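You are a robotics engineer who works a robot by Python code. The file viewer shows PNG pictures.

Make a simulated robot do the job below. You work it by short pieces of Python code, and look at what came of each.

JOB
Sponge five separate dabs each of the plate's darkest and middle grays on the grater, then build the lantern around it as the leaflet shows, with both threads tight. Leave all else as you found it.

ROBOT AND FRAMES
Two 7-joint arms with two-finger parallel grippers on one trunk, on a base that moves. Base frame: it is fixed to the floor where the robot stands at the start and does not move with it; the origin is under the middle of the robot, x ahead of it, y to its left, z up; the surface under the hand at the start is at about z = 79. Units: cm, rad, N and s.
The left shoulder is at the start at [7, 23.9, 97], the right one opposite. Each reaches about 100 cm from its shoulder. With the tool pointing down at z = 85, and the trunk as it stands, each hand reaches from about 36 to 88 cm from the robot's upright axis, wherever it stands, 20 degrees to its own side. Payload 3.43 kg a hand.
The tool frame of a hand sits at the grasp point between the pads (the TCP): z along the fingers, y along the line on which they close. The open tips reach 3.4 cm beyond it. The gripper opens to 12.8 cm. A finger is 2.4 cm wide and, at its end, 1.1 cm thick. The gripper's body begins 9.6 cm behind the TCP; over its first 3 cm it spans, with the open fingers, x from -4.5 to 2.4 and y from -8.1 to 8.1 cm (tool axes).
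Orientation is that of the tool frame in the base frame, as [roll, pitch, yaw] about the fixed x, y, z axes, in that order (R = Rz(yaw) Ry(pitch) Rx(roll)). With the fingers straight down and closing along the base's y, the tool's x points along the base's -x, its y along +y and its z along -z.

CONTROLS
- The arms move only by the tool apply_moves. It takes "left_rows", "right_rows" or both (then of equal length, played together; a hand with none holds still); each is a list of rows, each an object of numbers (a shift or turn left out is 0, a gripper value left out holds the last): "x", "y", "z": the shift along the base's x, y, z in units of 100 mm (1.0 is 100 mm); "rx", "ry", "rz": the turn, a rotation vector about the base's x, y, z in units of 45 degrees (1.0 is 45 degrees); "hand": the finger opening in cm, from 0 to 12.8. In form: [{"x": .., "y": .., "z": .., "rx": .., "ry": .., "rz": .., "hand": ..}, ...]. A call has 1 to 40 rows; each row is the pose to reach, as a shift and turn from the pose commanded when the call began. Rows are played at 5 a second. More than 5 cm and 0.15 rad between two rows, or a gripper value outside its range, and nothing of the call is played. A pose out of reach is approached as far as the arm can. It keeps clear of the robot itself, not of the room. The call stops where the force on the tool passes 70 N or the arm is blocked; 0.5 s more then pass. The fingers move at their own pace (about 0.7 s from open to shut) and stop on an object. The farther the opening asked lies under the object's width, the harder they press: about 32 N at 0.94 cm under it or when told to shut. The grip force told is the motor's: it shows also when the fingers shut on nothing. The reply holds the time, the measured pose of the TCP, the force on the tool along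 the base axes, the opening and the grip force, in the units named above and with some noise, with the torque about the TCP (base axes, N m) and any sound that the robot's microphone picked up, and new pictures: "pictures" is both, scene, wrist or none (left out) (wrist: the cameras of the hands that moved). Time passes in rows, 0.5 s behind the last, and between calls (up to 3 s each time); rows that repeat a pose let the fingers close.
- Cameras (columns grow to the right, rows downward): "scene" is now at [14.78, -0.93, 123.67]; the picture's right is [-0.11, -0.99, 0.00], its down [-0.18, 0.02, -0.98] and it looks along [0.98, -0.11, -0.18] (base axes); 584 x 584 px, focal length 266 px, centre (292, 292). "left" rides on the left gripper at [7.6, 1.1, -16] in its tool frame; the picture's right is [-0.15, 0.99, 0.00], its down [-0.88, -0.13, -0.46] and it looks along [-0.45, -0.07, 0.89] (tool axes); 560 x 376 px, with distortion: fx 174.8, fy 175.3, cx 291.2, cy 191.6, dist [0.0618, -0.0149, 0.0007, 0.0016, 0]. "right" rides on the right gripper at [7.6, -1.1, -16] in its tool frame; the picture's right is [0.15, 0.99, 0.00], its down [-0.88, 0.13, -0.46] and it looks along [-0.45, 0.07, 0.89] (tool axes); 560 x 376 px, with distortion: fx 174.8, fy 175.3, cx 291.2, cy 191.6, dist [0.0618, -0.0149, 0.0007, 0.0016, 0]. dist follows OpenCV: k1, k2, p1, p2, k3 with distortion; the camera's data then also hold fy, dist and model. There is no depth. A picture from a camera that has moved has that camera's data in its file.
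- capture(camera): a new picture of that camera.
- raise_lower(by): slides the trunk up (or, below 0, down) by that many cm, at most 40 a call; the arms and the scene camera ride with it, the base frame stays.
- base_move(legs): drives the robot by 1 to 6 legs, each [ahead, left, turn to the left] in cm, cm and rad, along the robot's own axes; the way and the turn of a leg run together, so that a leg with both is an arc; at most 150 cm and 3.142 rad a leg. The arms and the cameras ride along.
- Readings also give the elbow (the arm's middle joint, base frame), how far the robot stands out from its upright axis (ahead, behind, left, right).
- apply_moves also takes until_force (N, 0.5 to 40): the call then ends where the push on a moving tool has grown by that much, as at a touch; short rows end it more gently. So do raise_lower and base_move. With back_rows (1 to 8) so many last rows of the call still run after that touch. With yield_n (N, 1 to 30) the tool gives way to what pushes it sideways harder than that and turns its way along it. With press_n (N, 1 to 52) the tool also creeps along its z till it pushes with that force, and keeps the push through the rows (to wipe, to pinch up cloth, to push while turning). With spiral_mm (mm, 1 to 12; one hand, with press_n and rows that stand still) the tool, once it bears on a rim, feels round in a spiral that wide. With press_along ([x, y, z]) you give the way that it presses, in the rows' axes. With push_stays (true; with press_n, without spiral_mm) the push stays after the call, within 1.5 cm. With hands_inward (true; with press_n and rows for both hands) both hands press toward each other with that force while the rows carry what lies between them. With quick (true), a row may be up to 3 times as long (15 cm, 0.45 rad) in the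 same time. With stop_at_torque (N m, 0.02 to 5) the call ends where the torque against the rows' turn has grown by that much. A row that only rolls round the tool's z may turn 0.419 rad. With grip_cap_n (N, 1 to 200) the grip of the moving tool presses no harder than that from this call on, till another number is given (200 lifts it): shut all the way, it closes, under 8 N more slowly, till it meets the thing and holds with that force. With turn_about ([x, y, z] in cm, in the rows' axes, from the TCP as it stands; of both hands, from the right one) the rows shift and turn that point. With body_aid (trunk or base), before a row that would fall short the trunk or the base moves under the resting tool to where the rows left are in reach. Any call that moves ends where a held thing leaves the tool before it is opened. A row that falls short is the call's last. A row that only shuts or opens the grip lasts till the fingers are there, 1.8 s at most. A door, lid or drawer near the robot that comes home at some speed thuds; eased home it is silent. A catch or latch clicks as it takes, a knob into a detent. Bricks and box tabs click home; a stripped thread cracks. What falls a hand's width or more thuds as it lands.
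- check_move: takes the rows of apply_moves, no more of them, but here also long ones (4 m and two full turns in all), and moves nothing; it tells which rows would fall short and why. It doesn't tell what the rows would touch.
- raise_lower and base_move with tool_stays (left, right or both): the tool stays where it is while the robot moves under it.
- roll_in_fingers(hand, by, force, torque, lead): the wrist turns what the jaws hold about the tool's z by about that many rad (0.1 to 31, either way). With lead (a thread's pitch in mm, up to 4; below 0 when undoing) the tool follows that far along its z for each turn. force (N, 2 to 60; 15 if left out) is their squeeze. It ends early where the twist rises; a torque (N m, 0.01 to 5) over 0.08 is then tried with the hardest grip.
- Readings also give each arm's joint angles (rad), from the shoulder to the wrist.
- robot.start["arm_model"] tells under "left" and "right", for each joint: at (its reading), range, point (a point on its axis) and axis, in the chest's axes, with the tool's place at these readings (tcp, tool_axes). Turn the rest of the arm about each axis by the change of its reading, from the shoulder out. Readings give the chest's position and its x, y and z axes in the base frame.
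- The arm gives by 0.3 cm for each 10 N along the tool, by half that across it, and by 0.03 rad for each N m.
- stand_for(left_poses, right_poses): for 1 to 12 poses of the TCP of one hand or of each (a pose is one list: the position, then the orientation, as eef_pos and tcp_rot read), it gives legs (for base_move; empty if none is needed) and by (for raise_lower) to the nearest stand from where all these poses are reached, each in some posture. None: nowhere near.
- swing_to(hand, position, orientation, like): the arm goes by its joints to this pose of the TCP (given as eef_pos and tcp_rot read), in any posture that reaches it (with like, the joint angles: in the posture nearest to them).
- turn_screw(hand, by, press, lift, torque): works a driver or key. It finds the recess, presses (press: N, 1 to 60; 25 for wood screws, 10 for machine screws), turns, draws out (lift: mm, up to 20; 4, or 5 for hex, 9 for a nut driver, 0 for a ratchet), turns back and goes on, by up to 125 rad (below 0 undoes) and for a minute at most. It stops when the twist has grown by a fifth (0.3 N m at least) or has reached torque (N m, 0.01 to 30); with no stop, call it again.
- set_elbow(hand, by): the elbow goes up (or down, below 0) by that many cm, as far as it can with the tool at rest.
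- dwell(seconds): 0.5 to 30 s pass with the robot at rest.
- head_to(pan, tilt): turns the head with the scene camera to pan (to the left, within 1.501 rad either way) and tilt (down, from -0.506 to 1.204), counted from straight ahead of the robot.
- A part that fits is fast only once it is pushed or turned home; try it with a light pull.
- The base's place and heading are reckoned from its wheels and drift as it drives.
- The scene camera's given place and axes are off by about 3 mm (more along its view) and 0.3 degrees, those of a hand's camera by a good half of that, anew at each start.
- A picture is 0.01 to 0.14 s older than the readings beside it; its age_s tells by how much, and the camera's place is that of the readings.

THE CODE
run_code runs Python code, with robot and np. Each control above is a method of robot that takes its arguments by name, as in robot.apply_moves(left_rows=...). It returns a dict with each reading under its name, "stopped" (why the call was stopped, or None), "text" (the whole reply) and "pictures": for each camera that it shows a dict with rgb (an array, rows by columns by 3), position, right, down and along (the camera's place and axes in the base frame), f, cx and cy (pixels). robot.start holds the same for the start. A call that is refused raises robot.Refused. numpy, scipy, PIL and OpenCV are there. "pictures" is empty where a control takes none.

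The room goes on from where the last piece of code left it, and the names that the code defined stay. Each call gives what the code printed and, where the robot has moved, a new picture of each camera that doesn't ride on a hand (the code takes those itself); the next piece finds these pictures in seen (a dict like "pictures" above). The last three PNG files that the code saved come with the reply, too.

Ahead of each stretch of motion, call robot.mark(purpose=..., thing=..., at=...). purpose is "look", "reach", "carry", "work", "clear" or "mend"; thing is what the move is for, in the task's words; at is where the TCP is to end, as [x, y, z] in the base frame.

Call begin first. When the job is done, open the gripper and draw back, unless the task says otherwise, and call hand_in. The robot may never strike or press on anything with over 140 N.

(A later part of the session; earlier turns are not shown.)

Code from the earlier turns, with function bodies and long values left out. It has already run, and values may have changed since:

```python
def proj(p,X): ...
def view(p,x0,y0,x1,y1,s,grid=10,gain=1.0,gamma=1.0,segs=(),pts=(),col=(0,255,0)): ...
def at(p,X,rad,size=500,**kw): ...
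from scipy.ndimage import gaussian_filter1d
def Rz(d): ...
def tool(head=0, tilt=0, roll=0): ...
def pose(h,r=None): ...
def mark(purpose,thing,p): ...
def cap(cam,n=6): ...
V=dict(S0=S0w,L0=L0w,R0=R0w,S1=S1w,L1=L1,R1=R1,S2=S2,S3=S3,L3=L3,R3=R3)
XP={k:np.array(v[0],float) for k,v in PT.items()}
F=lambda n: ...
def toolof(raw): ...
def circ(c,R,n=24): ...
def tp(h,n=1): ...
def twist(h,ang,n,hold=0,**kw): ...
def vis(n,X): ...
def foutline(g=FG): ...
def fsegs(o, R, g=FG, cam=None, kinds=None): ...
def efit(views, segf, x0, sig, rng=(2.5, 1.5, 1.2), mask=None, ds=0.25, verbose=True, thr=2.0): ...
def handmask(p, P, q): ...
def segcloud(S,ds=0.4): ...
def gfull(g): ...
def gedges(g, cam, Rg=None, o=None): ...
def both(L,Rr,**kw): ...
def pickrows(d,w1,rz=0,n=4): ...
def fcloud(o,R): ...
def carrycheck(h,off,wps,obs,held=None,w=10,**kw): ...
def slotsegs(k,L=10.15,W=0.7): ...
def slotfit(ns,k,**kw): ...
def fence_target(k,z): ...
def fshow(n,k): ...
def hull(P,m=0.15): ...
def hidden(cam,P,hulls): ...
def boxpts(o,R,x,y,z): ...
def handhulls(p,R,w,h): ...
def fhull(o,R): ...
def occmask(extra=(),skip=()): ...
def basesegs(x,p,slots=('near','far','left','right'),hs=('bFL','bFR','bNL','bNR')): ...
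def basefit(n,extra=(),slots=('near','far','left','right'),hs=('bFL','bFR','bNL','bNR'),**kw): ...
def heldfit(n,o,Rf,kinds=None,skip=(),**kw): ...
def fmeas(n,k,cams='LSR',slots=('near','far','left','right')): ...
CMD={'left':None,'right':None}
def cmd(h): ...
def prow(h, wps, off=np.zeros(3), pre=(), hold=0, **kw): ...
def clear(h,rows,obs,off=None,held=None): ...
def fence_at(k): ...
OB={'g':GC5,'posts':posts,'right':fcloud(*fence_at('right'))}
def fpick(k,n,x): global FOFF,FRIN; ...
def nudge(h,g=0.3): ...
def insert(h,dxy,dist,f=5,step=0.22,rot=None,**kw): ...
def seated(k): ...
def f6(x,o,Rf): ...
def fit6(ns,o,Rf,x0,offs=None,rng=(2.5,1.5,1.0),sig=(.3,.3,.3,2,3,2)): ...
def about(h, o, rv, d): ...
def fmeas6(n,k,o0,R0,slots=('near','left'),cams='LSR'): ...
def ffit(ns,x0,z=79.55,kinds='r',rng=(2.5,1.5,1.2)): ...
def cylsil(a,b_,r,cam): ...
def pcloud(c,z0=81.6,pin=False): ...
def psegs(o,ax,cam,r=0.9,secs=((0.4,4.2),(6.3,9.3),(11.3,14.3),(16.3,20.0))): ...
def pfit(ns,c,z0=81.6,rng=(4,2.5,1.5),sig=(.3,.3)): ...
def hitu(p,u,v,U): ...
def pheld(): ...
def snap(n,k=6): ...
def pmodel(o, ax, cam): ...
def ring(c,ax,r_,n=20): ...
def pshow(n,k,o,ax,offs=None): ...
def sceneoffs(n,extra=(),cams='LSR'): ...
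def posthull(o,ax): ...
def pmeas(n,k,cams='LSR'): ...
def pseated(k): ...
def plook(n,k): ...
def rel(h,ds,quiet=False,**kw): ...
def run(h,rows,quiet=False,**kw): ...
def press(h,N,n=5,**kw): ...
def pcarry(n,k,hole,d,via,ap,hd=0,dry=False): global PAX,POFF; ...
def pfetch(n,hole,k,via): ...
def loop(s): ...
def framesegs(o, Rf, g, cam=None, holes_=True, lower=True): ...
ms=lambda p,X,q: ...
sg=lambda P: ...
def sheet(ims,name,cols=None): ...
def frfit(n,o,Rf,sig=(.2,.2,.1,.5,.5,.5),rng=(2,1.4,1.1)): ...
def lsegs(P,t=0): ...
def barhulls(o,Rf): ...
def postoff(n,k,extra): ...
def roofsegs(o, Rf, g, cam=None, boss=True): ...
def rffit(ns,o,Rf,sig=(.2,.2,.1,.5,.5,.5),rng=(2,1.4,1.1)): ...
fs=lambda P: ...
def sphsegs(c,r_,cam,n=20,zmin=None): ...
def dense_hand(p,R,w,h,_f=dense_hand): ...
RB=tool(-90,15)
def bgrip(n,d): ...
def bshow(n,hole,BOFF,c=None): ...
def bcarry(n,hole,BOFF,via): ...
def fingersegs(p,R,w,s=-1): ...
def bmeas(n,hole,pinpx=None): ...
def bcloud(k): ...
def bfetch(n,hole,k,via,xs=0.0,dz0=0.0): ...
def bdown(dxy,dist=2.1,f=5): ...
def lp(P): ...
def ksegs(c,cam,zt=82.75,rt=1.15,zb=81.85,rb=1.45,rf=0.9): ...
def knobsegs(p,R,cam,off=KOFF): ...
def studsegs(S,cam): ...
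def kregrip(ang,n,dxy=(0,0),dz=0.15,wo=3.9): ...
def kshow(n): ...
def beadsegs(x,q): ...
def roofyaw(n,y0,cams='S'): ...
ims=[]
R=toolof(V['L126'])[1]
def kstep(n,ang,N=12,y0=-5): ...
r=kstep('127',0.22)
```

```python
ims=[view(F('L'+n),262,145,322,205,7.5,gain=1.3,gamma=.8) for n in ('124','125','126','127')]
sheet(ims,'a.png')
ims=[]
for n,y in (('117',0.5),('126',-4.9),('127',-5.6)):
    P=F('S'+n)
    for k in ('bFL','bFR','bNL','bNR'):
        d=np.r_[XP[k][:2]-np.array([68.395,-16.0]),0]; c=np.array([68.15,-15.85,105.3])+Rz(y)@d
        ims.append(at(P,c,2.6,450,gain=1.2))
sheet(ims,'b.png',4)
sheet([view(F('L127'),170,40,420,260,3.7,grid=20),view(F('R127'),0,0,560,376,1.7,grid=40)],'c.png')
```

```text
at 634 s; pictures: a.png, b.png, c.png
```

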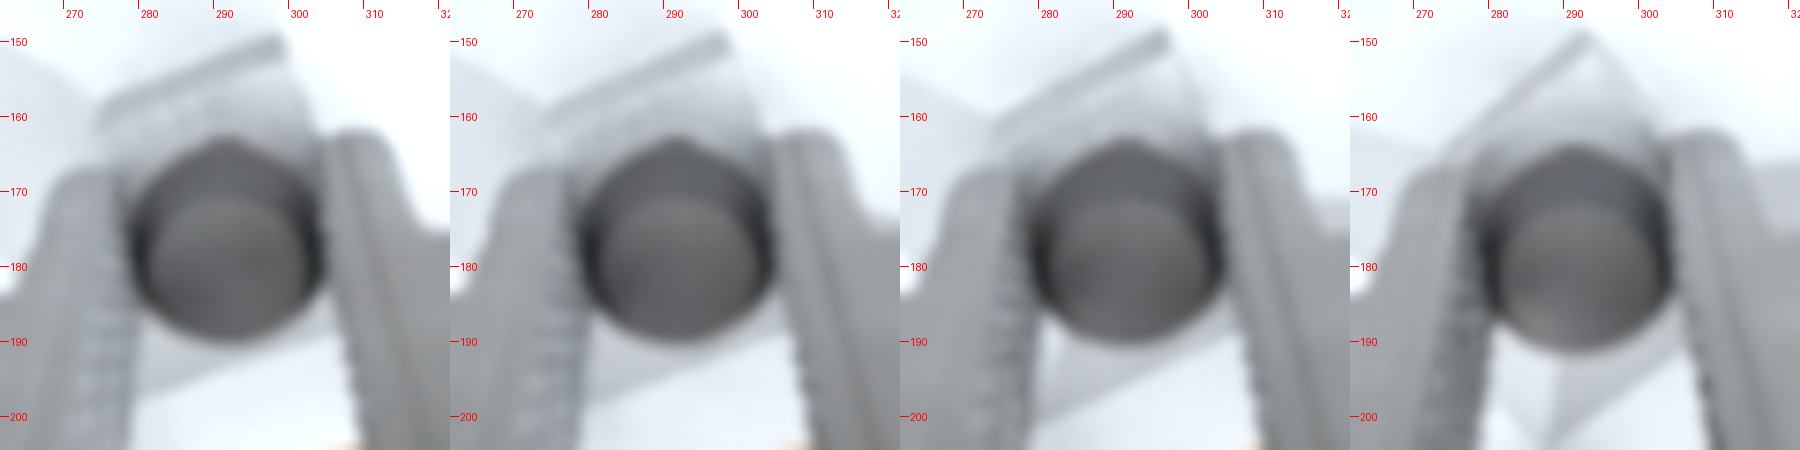

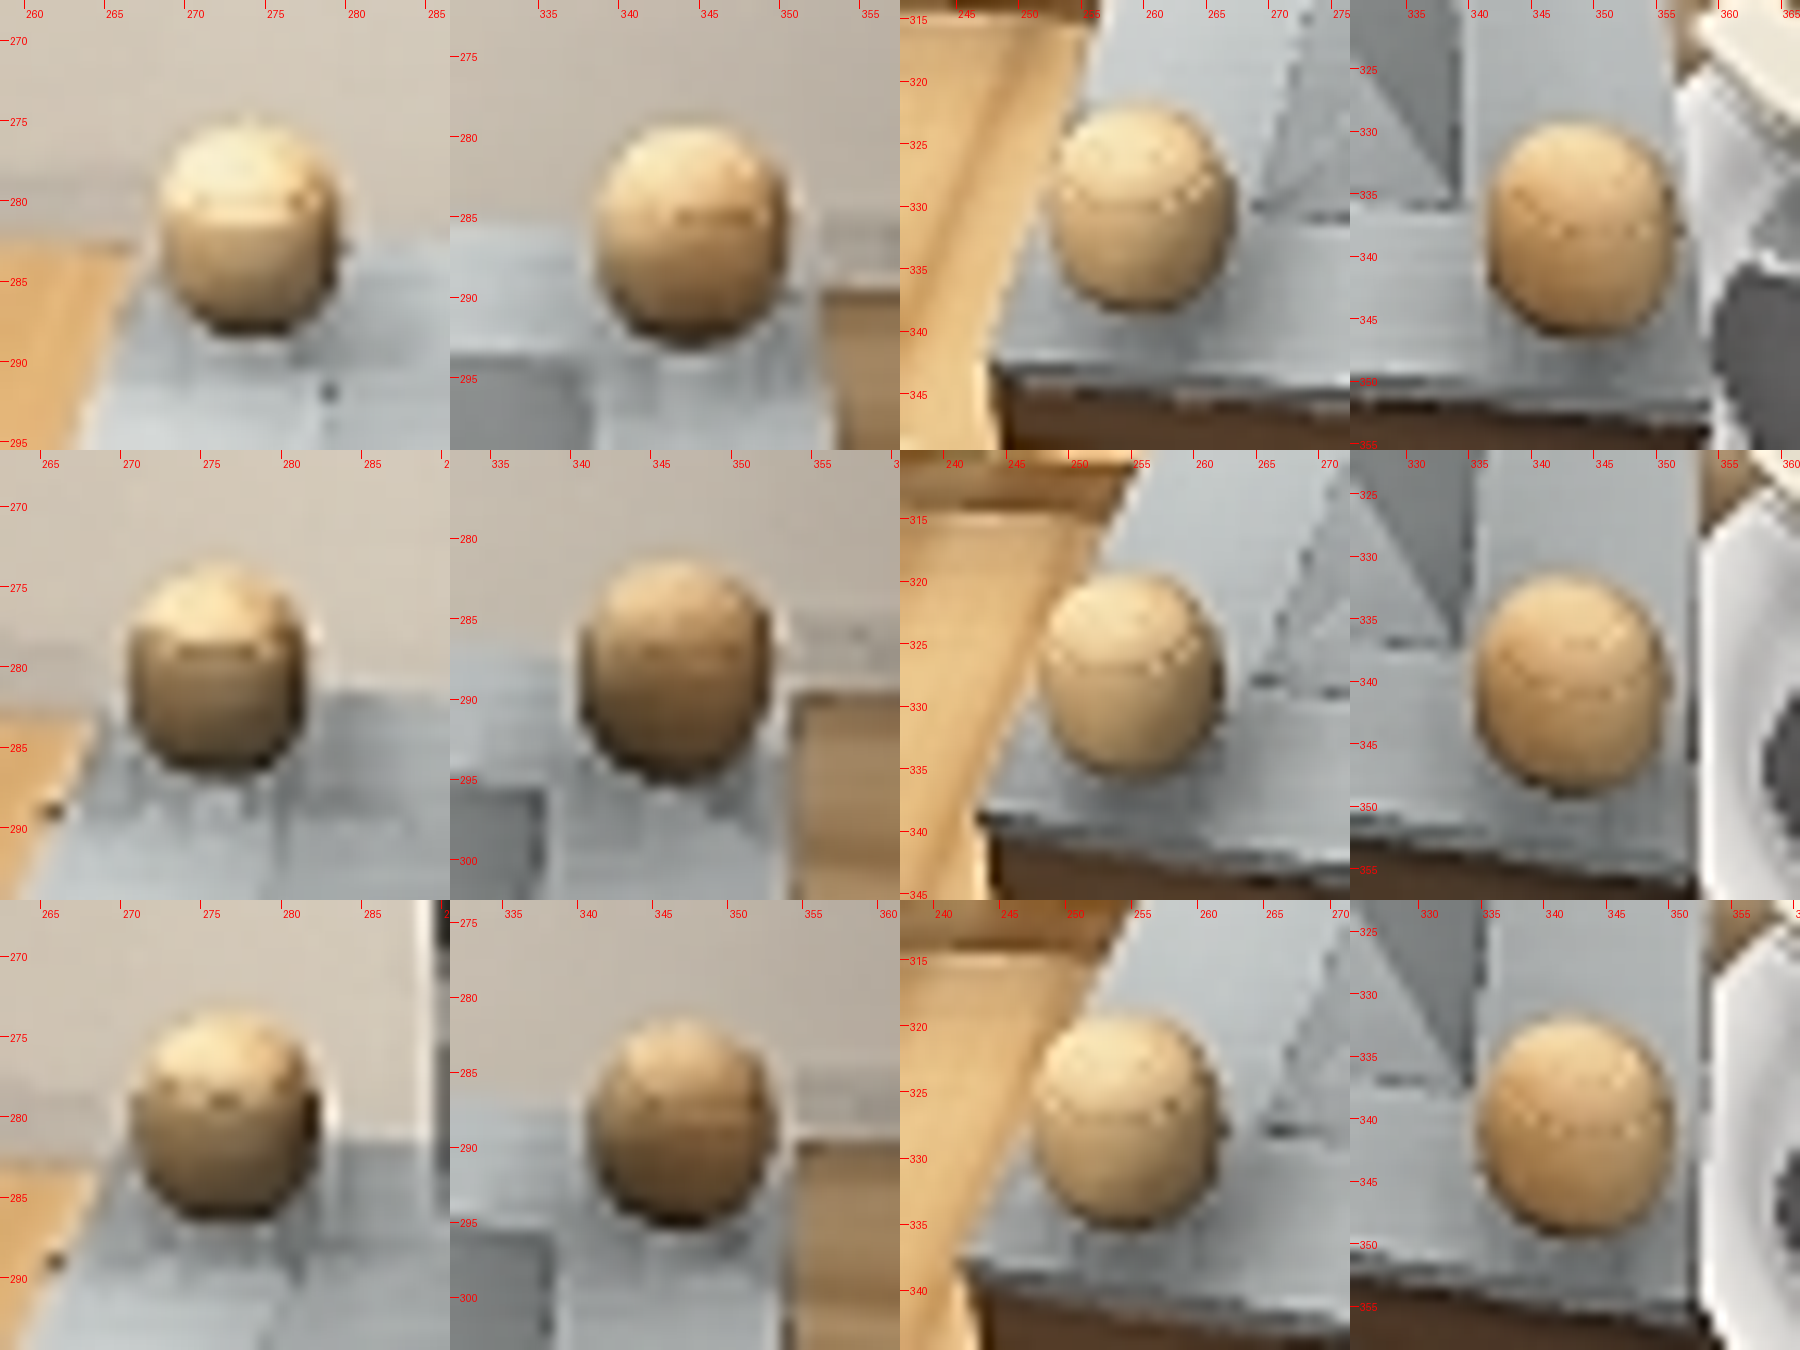

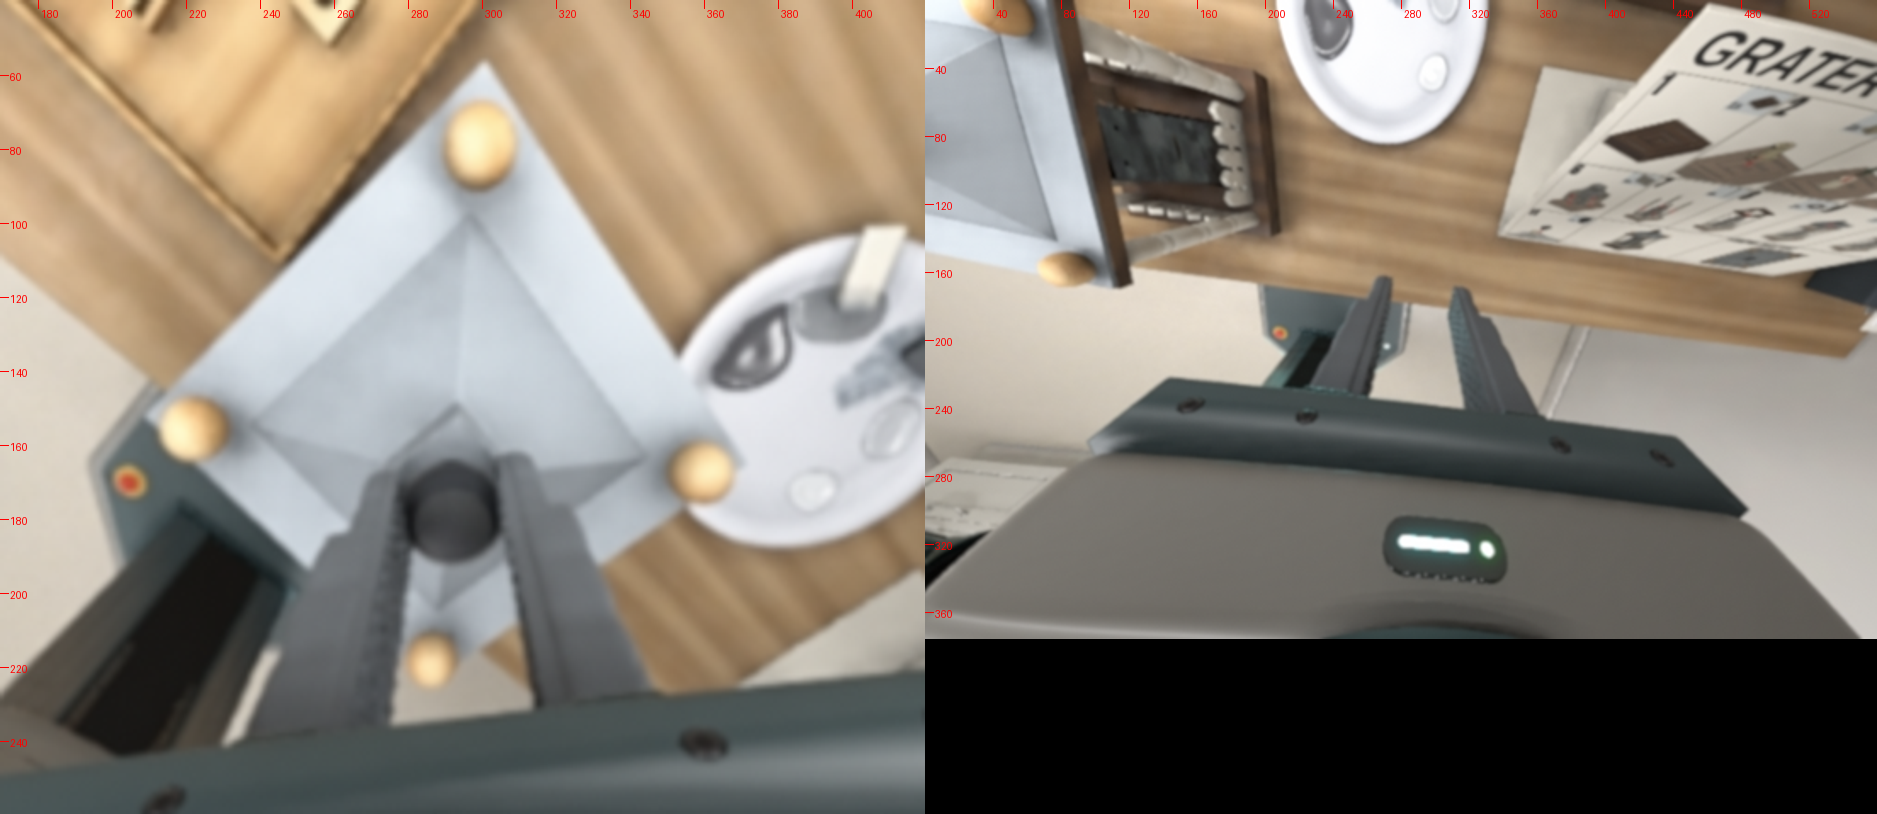

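```python
for n in ('118','119','121','122','123','124','125','126','127'):
    P=F('L'+n); g=P['rgb'].mean(2); p,R=toolof(V['L'+n])
    col=g[:,289:295].mean(1); d=np.gradient(gaussian_filter1d(col,0.7))
    def pk(a,b,s):
        i=a+np.argmax(s*d[a:b]); y=s*d[i-1:i+2]; return i+0.5*(y[0]-y[2])/(y[0]-2*y[1]+y[2])
    print(n,'top %.2f bottom %.2f'%(pk(159,168,-1),pk(186,196,1)),'tcp z %.2f %.2f'%(p[2],V['L'+n]['left_pose'][0][2]),V['L'+n]['left_w'])
P=F('L127'); p,R=toolof(V['L127'])
for dz in (0,-0.1,-0.2,-0.3):
    print(dz,proj(P,p+R@[0.85,0,4.58+dz]).round(2),proj(P,p+R@[-1.2,0,1.4+dz]).round(2))
```

```text
118 top 163.68 bottom 190.30 tcp z 84.12 84.16 2.84
119 top 163.94 bottom 190.97 tcp z 115.65 115.65 2.84
121 top 163.89 bottom 191.07 tcp z 114.17 114.02 2.84
122 top 163.05 bottom 190.54 tcp z 114.02 114.04 2.84
123 top 163.82 bottom 191.64 tcp z 113.82 113.83 2.84
124 top 162.98 bottom 190.56 tcp z 113.76 113.68 2.84
125 top 162.99 bottom 190.49 tcp z 113.86 113.67 2.84
126 top 163.16 bottom 190.70 tcp z 113.73 113.66 2.84
127 top 163.87 bottom 191.72 tcp z 113.53 113.62 2.79
0 [290.85 164.01] [293.52 191.02]
-0.1 [290.85 164.28] [293.53 191.44]
-0.2 [290.85 164.55] [293.54 191.87]
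-0.3 [290.85 164.82] [293.56 192.29]
at 634 s; pictures: none, as the robot has not moved
```

```python
mark('mend','roof',[68.42,-15.9,113.7])
d=np.array([0.06,-0.1,0.26])
ds=[(*(d*f),{'rot':[0,0,7.2*f]}) for f in (0.25,0.6,0.9,1.0,1.0)]
r=rel('left',ds)
snap('128'); x=roofyaw('128',0.3)
sheet([view(F('S'+k),235,255,380,450,5,gain=1.3) for k in ('117','128')],'b.png')
```

```text
left t 635.2 p [ 68.35 -15.92 113.47] z [ 0.003 -0.003 -1.   ] xhead -120.6 F [-0.5  0.4  3.6]  M [ 0.04 -0.06 -0.09] w 2.79 g 32.3 elb [ 62.  17. 130.] q [ 2.02  0.36 -1.45  1.77  2.05 -1.74 -0.63]
fit [-0.236  0.047  0.87  -0.342] res 0.46 [139]
at 635 s; pictures: scene, b.png
```

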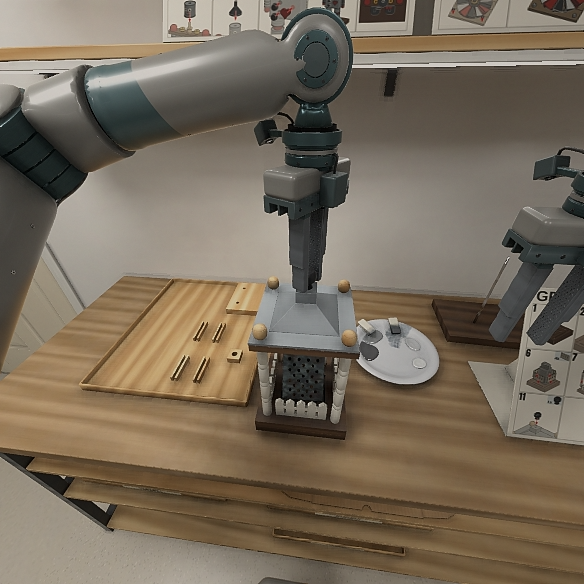

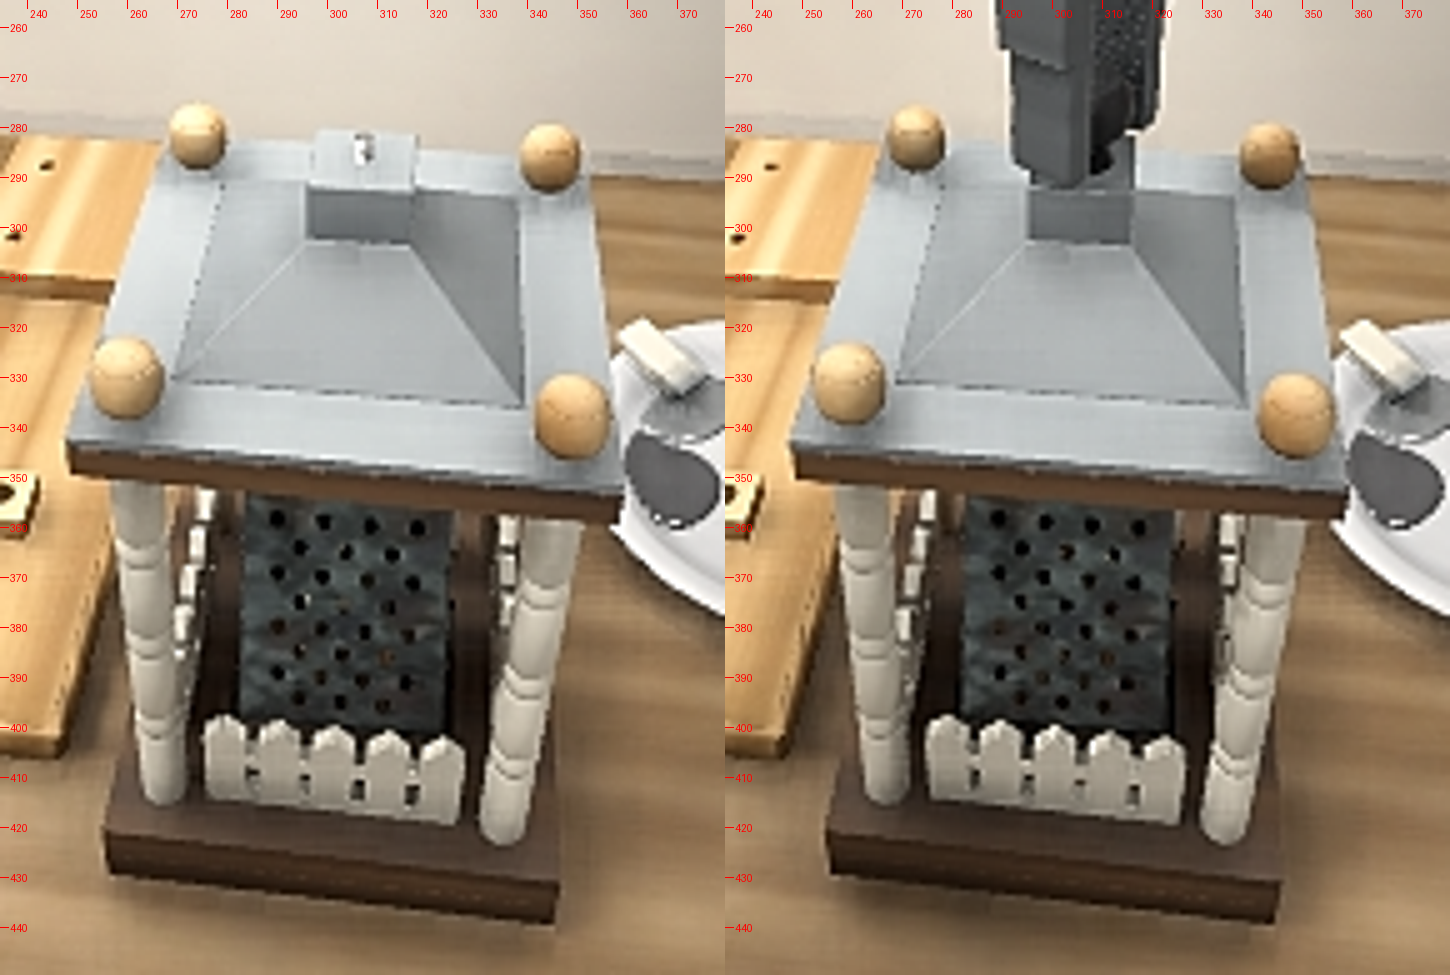

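```python
OB['knob']=np.vstack([np.array(circ([68.35,-15.9,111.45+z],np.sqrt(1.45**2-z*z),14)) for z in np.linspace(-1.2,0.95,6)]+[np.array(circ([68.35,-15.9,109.4],.85,10))])
BP={k:np.r_[XP[k][:2]+[-0.03,0.0],105.56] for k in ('bFL','bFR','bNR','bNL')}
p,R=tp('left'); CMD['left']=(0.5*(p+pose('left')[0])+[0,0,-0.1],R); pl,Rl=CMD['left']
tf=BP['bFL']+[0,0,2.3]-RB@[0,0,2.6]
pre=[(0,0,0.08,{'hand':3.6}),(0,0,0.15,{'hand':4.0})]
wps=[(pl+[0,0,3.6],Rl,4.0),([73,-10.3,116.6],tool(-100,10),3.8),(tf+[0,0,2.0],RB,3.6),(tf,RB,3.6)]
rows=prow('left',wps,pre=pre,blend=0.9,hold=1); cl=clear('left',rows[2:],OB); print(len(rows),cl)
assert cl['knob'][0]>0.3 and min(v[0] for j,v in cl.items() if j not in ('knob',))>0.5
mark('mend','bead',tf-[0,0,2.3])
r=run('left',rows); nudge('left'); snap('129')
p,R=toolof(V['L129']); print(p,CMD['left'][0],'bead - pads',(BP['bFL']-p-R@[0,0,2.6]).round(2)); P=F('L129')
x=roofyaw('129',0.5)
sheet([at(P,BP['bFL'],3,700,segs=sphsegs(BP['bFL'],1.15,P['position']),pts=[BP['bFL']]),view(F('S129'),235,245,380,370,6,gain=1.2)],'a.png')
```

```text
12 {'g': [7.8, 8], 'right': [23.0, 8], 'far': [19.4, 8], 'near': [21.9, 8], 'left': [19.0, 8], 'bFR': [8.9, 1], 'bFL': [2.1, 8], 'bNR': [10.3, 1], 'bNL': [8.9, 1], 'frame': [3.0, 8], 'roof': [2.4, 1], 'beadbFR': [7.8, 1], 'beadbNR': [9.3, 1], 'beadbFL': [1.1, 8], 'beadbNL': [7.8, 1], 'knob': [0.6, 1]}
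left t 638.5 p [ 75.13  -8.32 110.19] z [-0.006 -0.259 -0.966] xhead -89.5 F [ 0.6 -0.   0.5]  M [ 0.    0.   -0.03] w 3.56 g 0.2 elb [ 60.  27. 124.] q [ 1.92  0.62 -1.48  1.74  2.02 -1.57 -0.38]
[ 75.158  -8.439 110.28 ] [ 75.126  -8.464 110.33 ] bead - pads [-0.03 -0.06 -2.21]
fit [-0.196  0.036 -0.314 -0.409] res 0.49 [132]
at 638 s; pictures: scene, a.png
```

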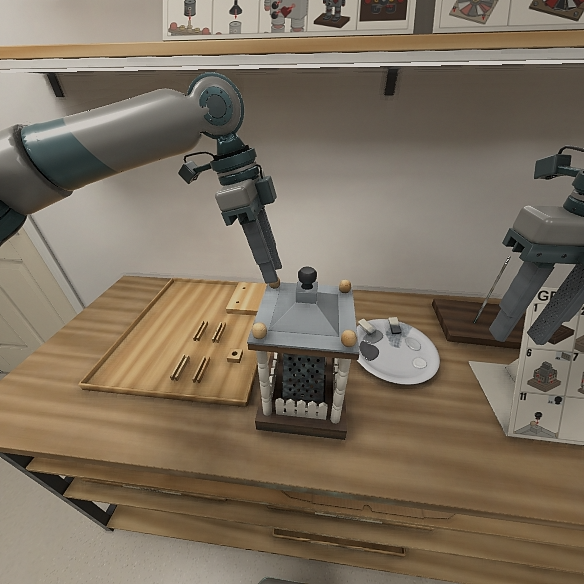

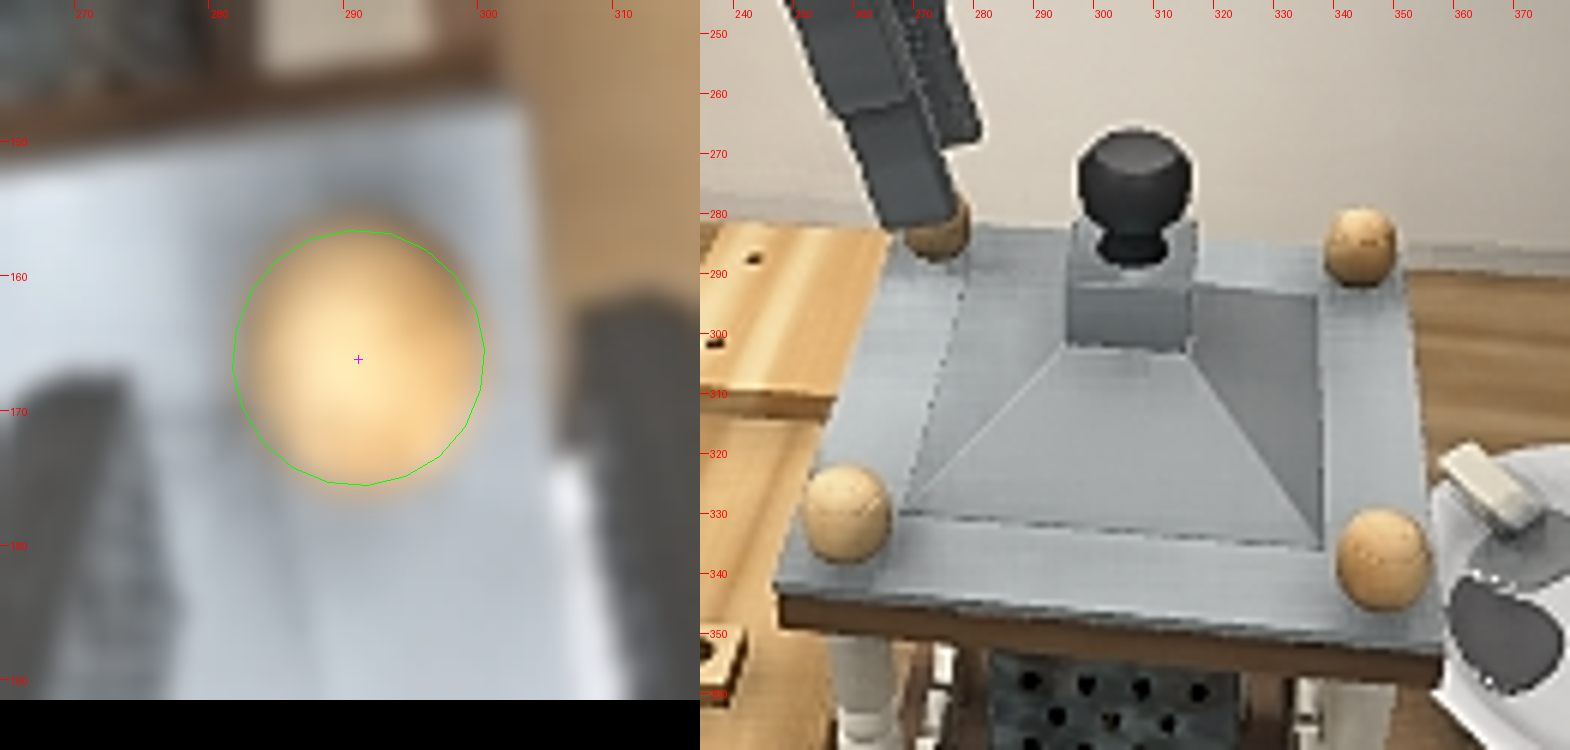

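```python
BOFF=np.array([0,0,2.6])
def btest(n,d):
    d=np.array(d)
    r0=rel('left',[(d[0]*.7,d[1]*.7,d[2]*.45),(d[0],d[1],d[2]*.9,{'hand':3.3}),(*d,{'hand':2.8}),(*d,{'hand':0}),(*d,),(*d,),(*d,)]); assert 1.9<r0['left_width']<2.5
    z0=tp('left')[0]; V['S'+n+'0']=cap('scene')
    r=rel('left',[(0,0,.14),(0,0,.26),(0,0,.26),(0,0,.26),(0,0,.26)]); z1=tp('left')[0]; snap(n)
    print('rise',(z1-z0).round(2),'pull',round(r['left_mean force'][2]-r0['left_mean force'][2],2))
    c=z1+RB@BOFF
    sheet([at(F('S'+k),c-[0,0,1],4,700,gain=1.3) for k in (n+'0',n)],'a.png')
btest('130',[-0.02,-0.05,-2.22])
```

```text
left t 640.7 p [ 74.99  -8.59 108.04] z [ 0.001 -0.256 -0.967] xhead -89.6 F [-0.1 -1.2 -0.1] Fm [0.2  0.22 0.2 ] M [0.03 0.03 0.03] w 2.1 g 32.0 elb [ 60.  27. 123.] q [ 1.89  0.62 -1.48  1.78  1.98 -1.54 -0.36]
left t 641.9 p [ 75.12  -8.35 108.11] z [ 0.001 -0.256 -0.967] xhead -89.6 F [-0.5 -0.3 -0.7] Fm [-0.32  0.2  -2.04] M [0.04 0.02 0.  ] w 2.1 g 32.0 elb [ 59.  27. 123.] q [ 1.89  0.62 -1.48  1.78  1.98 -1.54 -0.36]
rise [0.08 0.03 0.31] pull -2.24
at 642 s; pictures: scene, a.png
```

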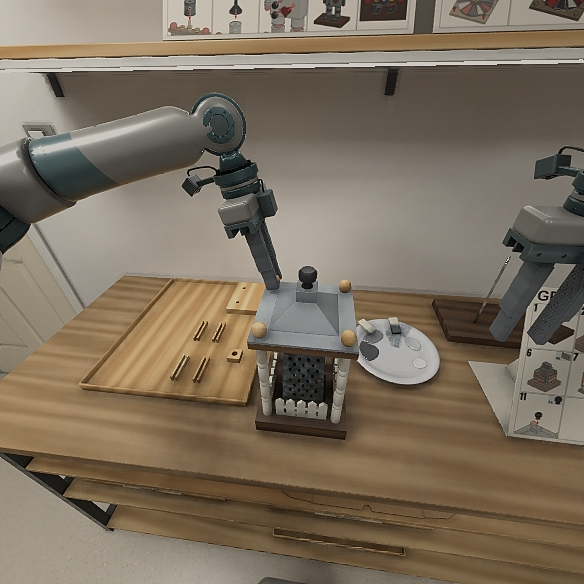

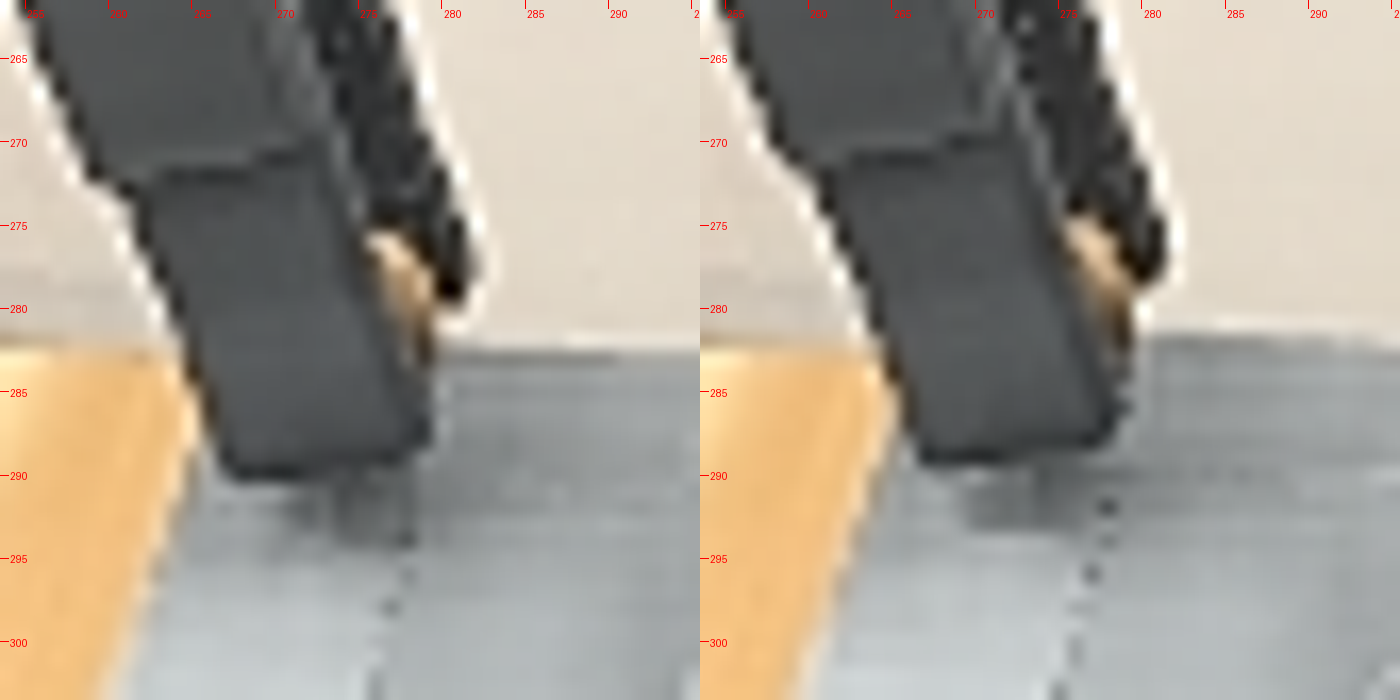

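```python
def bnext(n,k,dz0=-0.26,via=()):
    p,R=tp('left'); CMD['left']=(0.5*(p+pose('left')[0])+[0,0,0.05],R); pl,Rl=CMD['left']
    tf=BP[k]+[0,0,2.3]-RB@[0,0,2.6]
    pre=[(0,0,dz0)]*(dz0!=0)+[(0,0,dz0,{'hand':3.3}),(0,0,dz0+0.05,{'hand':3.5})]
    wps=[(pl+[0,0.3,3.9],Rl,3.6)]+[(v,RB,3.6) for v in via]+[(tf+[0,0,1.9],RB,3.6),(tf,RB,3.6)]
    rows=prow('left',wps,pre=pre,blend=0.9,hold=1); cl=clear('left',rows[2:],OB); print(len(rows),{j:v for j,v in cl.items() if v[0]<4})
    assert min(v[0] for j,v in cl.items())>0.5 and cl['knob'][0]>1.2
    mark('mend','bead',tf-[0,0,2.3])
    r=run('left',rows); nudge('left'); snap(n)
    p,R=toolof(V['L'+n]); print(p,CMD['left'][0],'bead - pads',(BP[k]-p-R@[0,0,2.6]).round(2)); P=F('L'+n)
    sheet([at(P,BP[k],3,700,segs=sphsegs(BP[k],1.15,P['position']),pts=[BP[k]]),view(F('S'+n),235,245,380,370,6,gain=1.2)],'a.png')
bnext('131','bFR')
```

```text
12 {'bFR': [2.1, 8], 'bFL': [1.3, 1], 'frame': [1.2, 1], 'roof': [0.8, 1], 'beadbFR': [1.1, 8], 'beadbFL': [0.6, 1], 'knob': [1.6, 4]}
left t 645.2 p [ 75.15 -22.2  110.6 ] z [-0.006 -0.262 -0.965] xhead -89.6 F [-0.2 -0.3  1. ]  M [-0.04 -0.02 -0.03] w 3.6 g 0.1 elb [ 64.  15. 127.] q [ 1.94  0.33 -1.49  1.62  2.   -1.48 -0.24]
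[ 75.131 -22.338 110.417] [ 75.177 -22.134 110.412] bead - pads [ 0.07  0.27 -2.35]
at 645 s; pictures: scene, a.png
```

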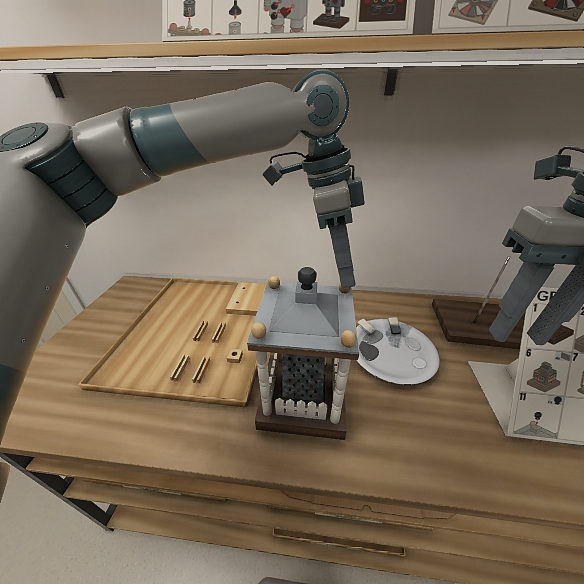

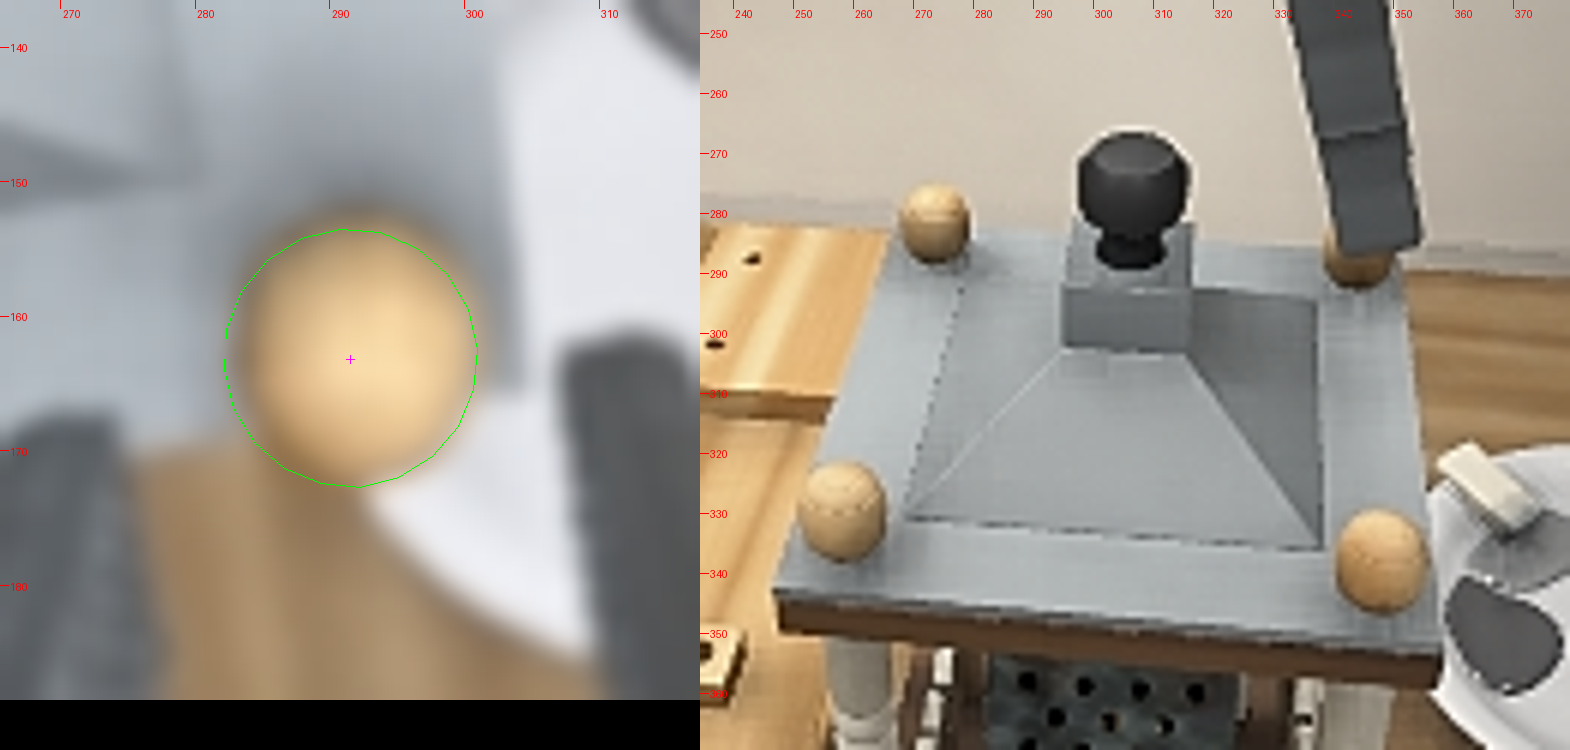

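```python
btest('132',[0.08,0.28,-2.33])
```

```text
left t 647.1 p [ 75.1  -21.98 108.33] z [-0.006 -0.257 -0.966] xhead -89.8 F [-0.5 -0.4  1.7] Fm [-0.06  0.3   1.67] M [ 0.01  0.02 -0.01] w 2.15 g 32.5 elb [ 64.  16. 125.] q [ 1.91  0.34 -1.51  1.65  1.96 -1.46 -0.23]
left t 648.2 p [ 75.27 -21.9  108.35] z [-0.006 -0.257 -0.966] xhead -89.8 F [-0.6  0.2 -2.2] Fm [-0.11  0.1  -1.64] M [0.04 0.03 0.  ] w 2.15 g 31.7 elb [ 64.  16. 125.] q [ 1.91  0.34 -1.5   1.64  1.97 -1.47 -0.23]
rise [-0.06  0.04  0.28] pull -3.31
at 648 s; pictures: scene, a.png
```

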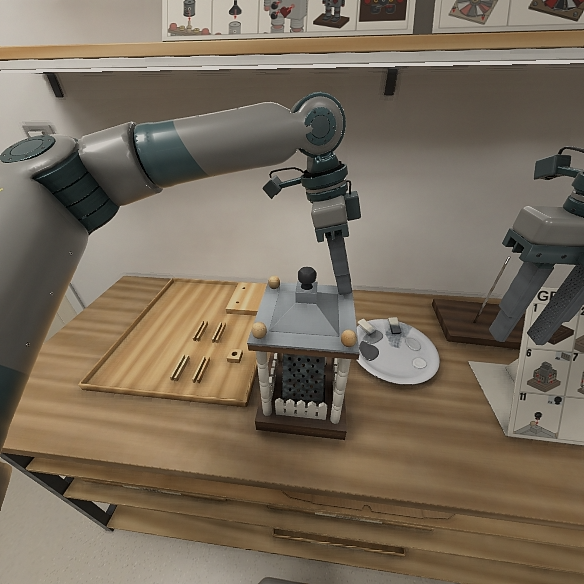

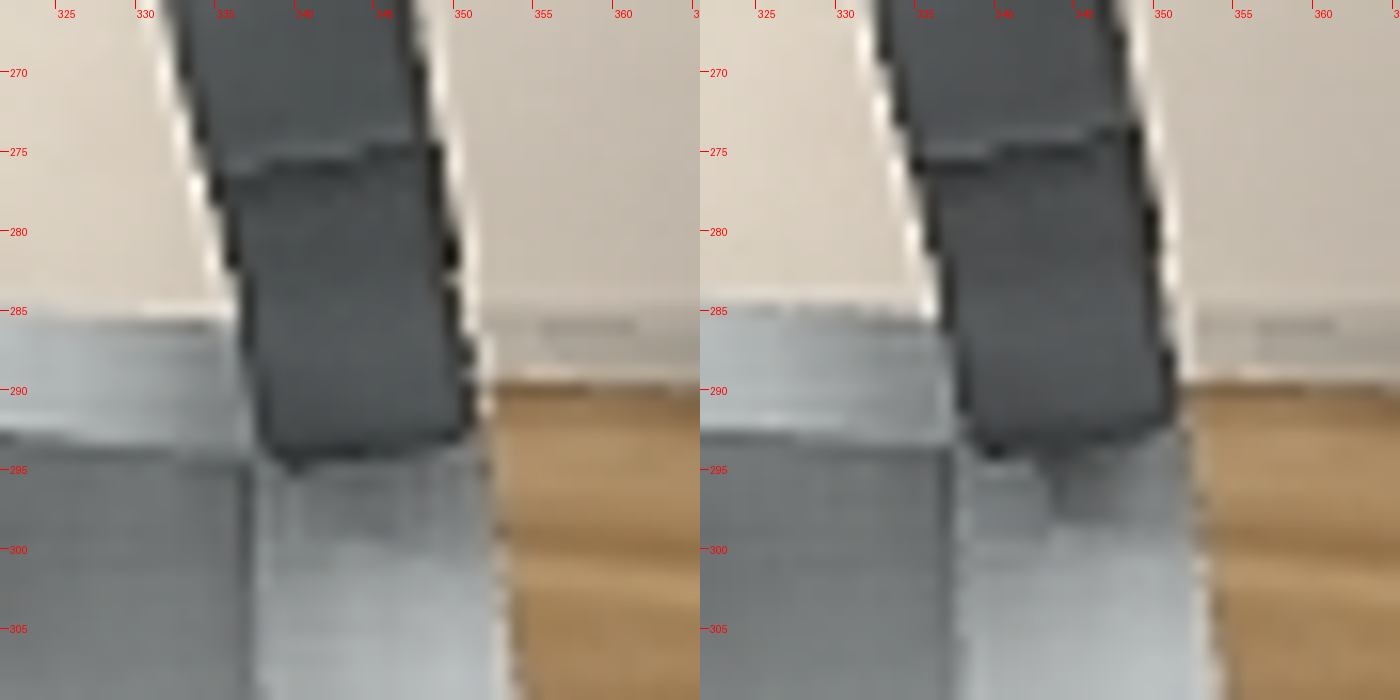

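```python
bnext('133','bNR',dz0=-0.22)
```

```text
12 {'bFR': [1.4, 1], 'bNR': [2.1, 8], 'frame': [1.4, 1], 'roof': [0.9, 1], 'beadbFR': [0.7, 1], 'beadbNR': [1.1, 8], 'knob': [3.3, 3]}
left t 651.1 p [ 61.72 -22.12 110.26] z [-0.    -0.264 -0.965] xhead -90.2 F [-0.  -0.5  0.2]  M [-0.04 -0.03 -0.01] w 3.6 g 0.1 elb [ 62.  18. 129.] q [ 2.02  0.39 -1.46  2.02  2.04 -1.37  0.1 ]
[ 61.659 -22.186 110.295] [ 61.64  -22.155 110.343] bead - pads [-0.04  0.04 -2.23]
at 651 s; pictures: scene, a.png
```

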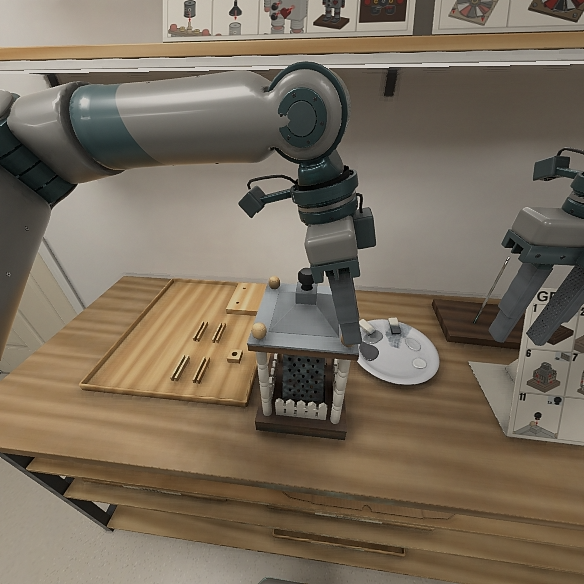

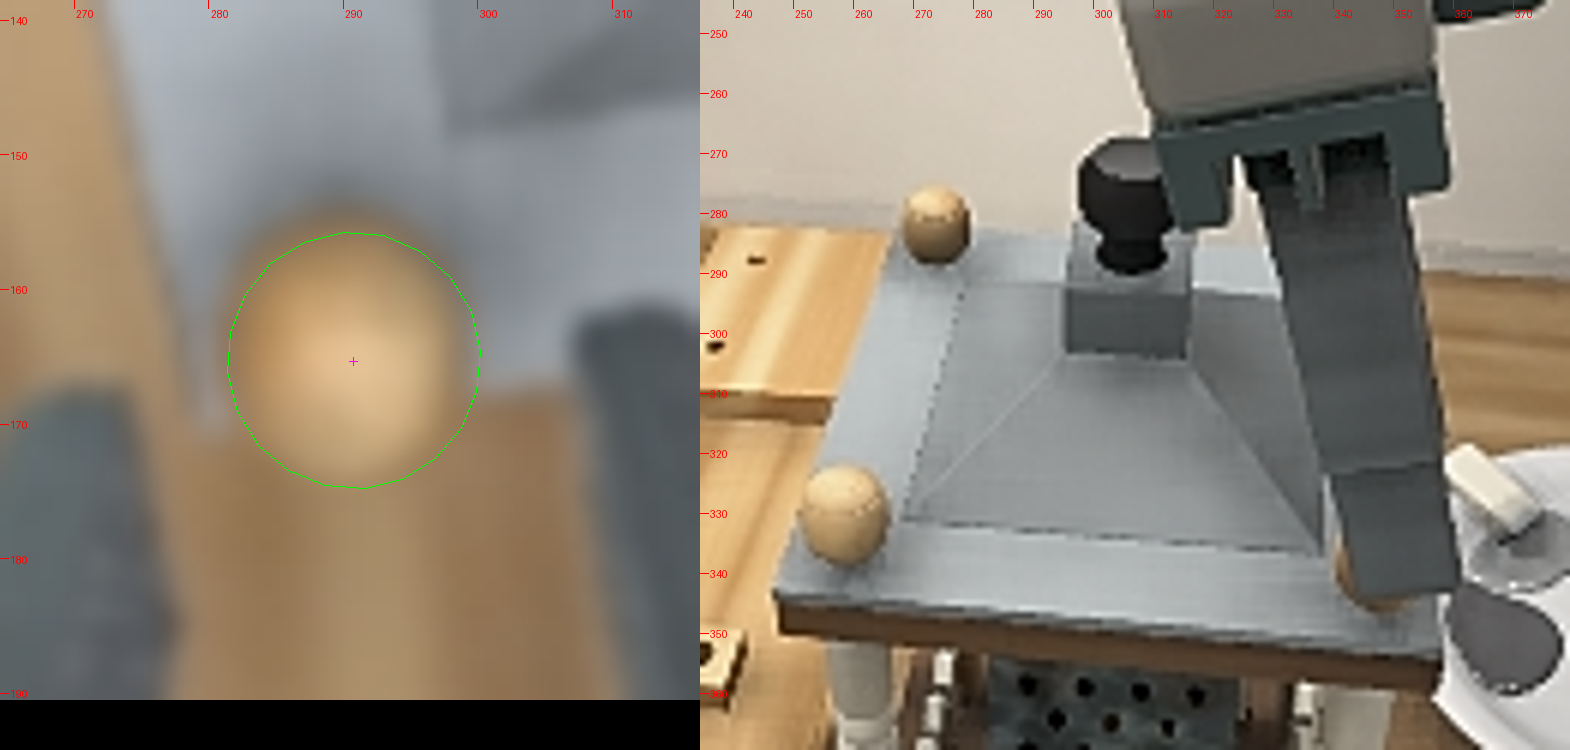

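```python
btest('134',[-0.16,0.1,-2.24])
```

```text
left t 653.1 p [ 61.42 -22.07 108.15] z [-0.005 -0.261 -0.965] xhead -90.2 F [-0.1  0.7  0.2] Fm [-0.14 -0.12 -0.19] M [0.   0.   0.01] w 2.2 g 31.5 elb [ 62.  18. 128.] q [ 1.99  0.39 -1.47  2.06  2.   -1.35  0.12]
left t 654.2 p [ 61.49 -22.12 108.33] z [-0.005 -0.261 -0.965] xhead -90.2 F [-0.4  0.4  0.3] Fm [ 0.22 -0.14  0.06] M [ 0.01 -0.    0.03] w 2.2 g 32.0 elb [ 62.  18. 129.] q [ 1.99  0.39 -1.47  2.05  2.   -1.35  0.12]
rise [-0.19  0.1   0.32] pull 0.25
at 654 s; pictures: scene, a.png
```

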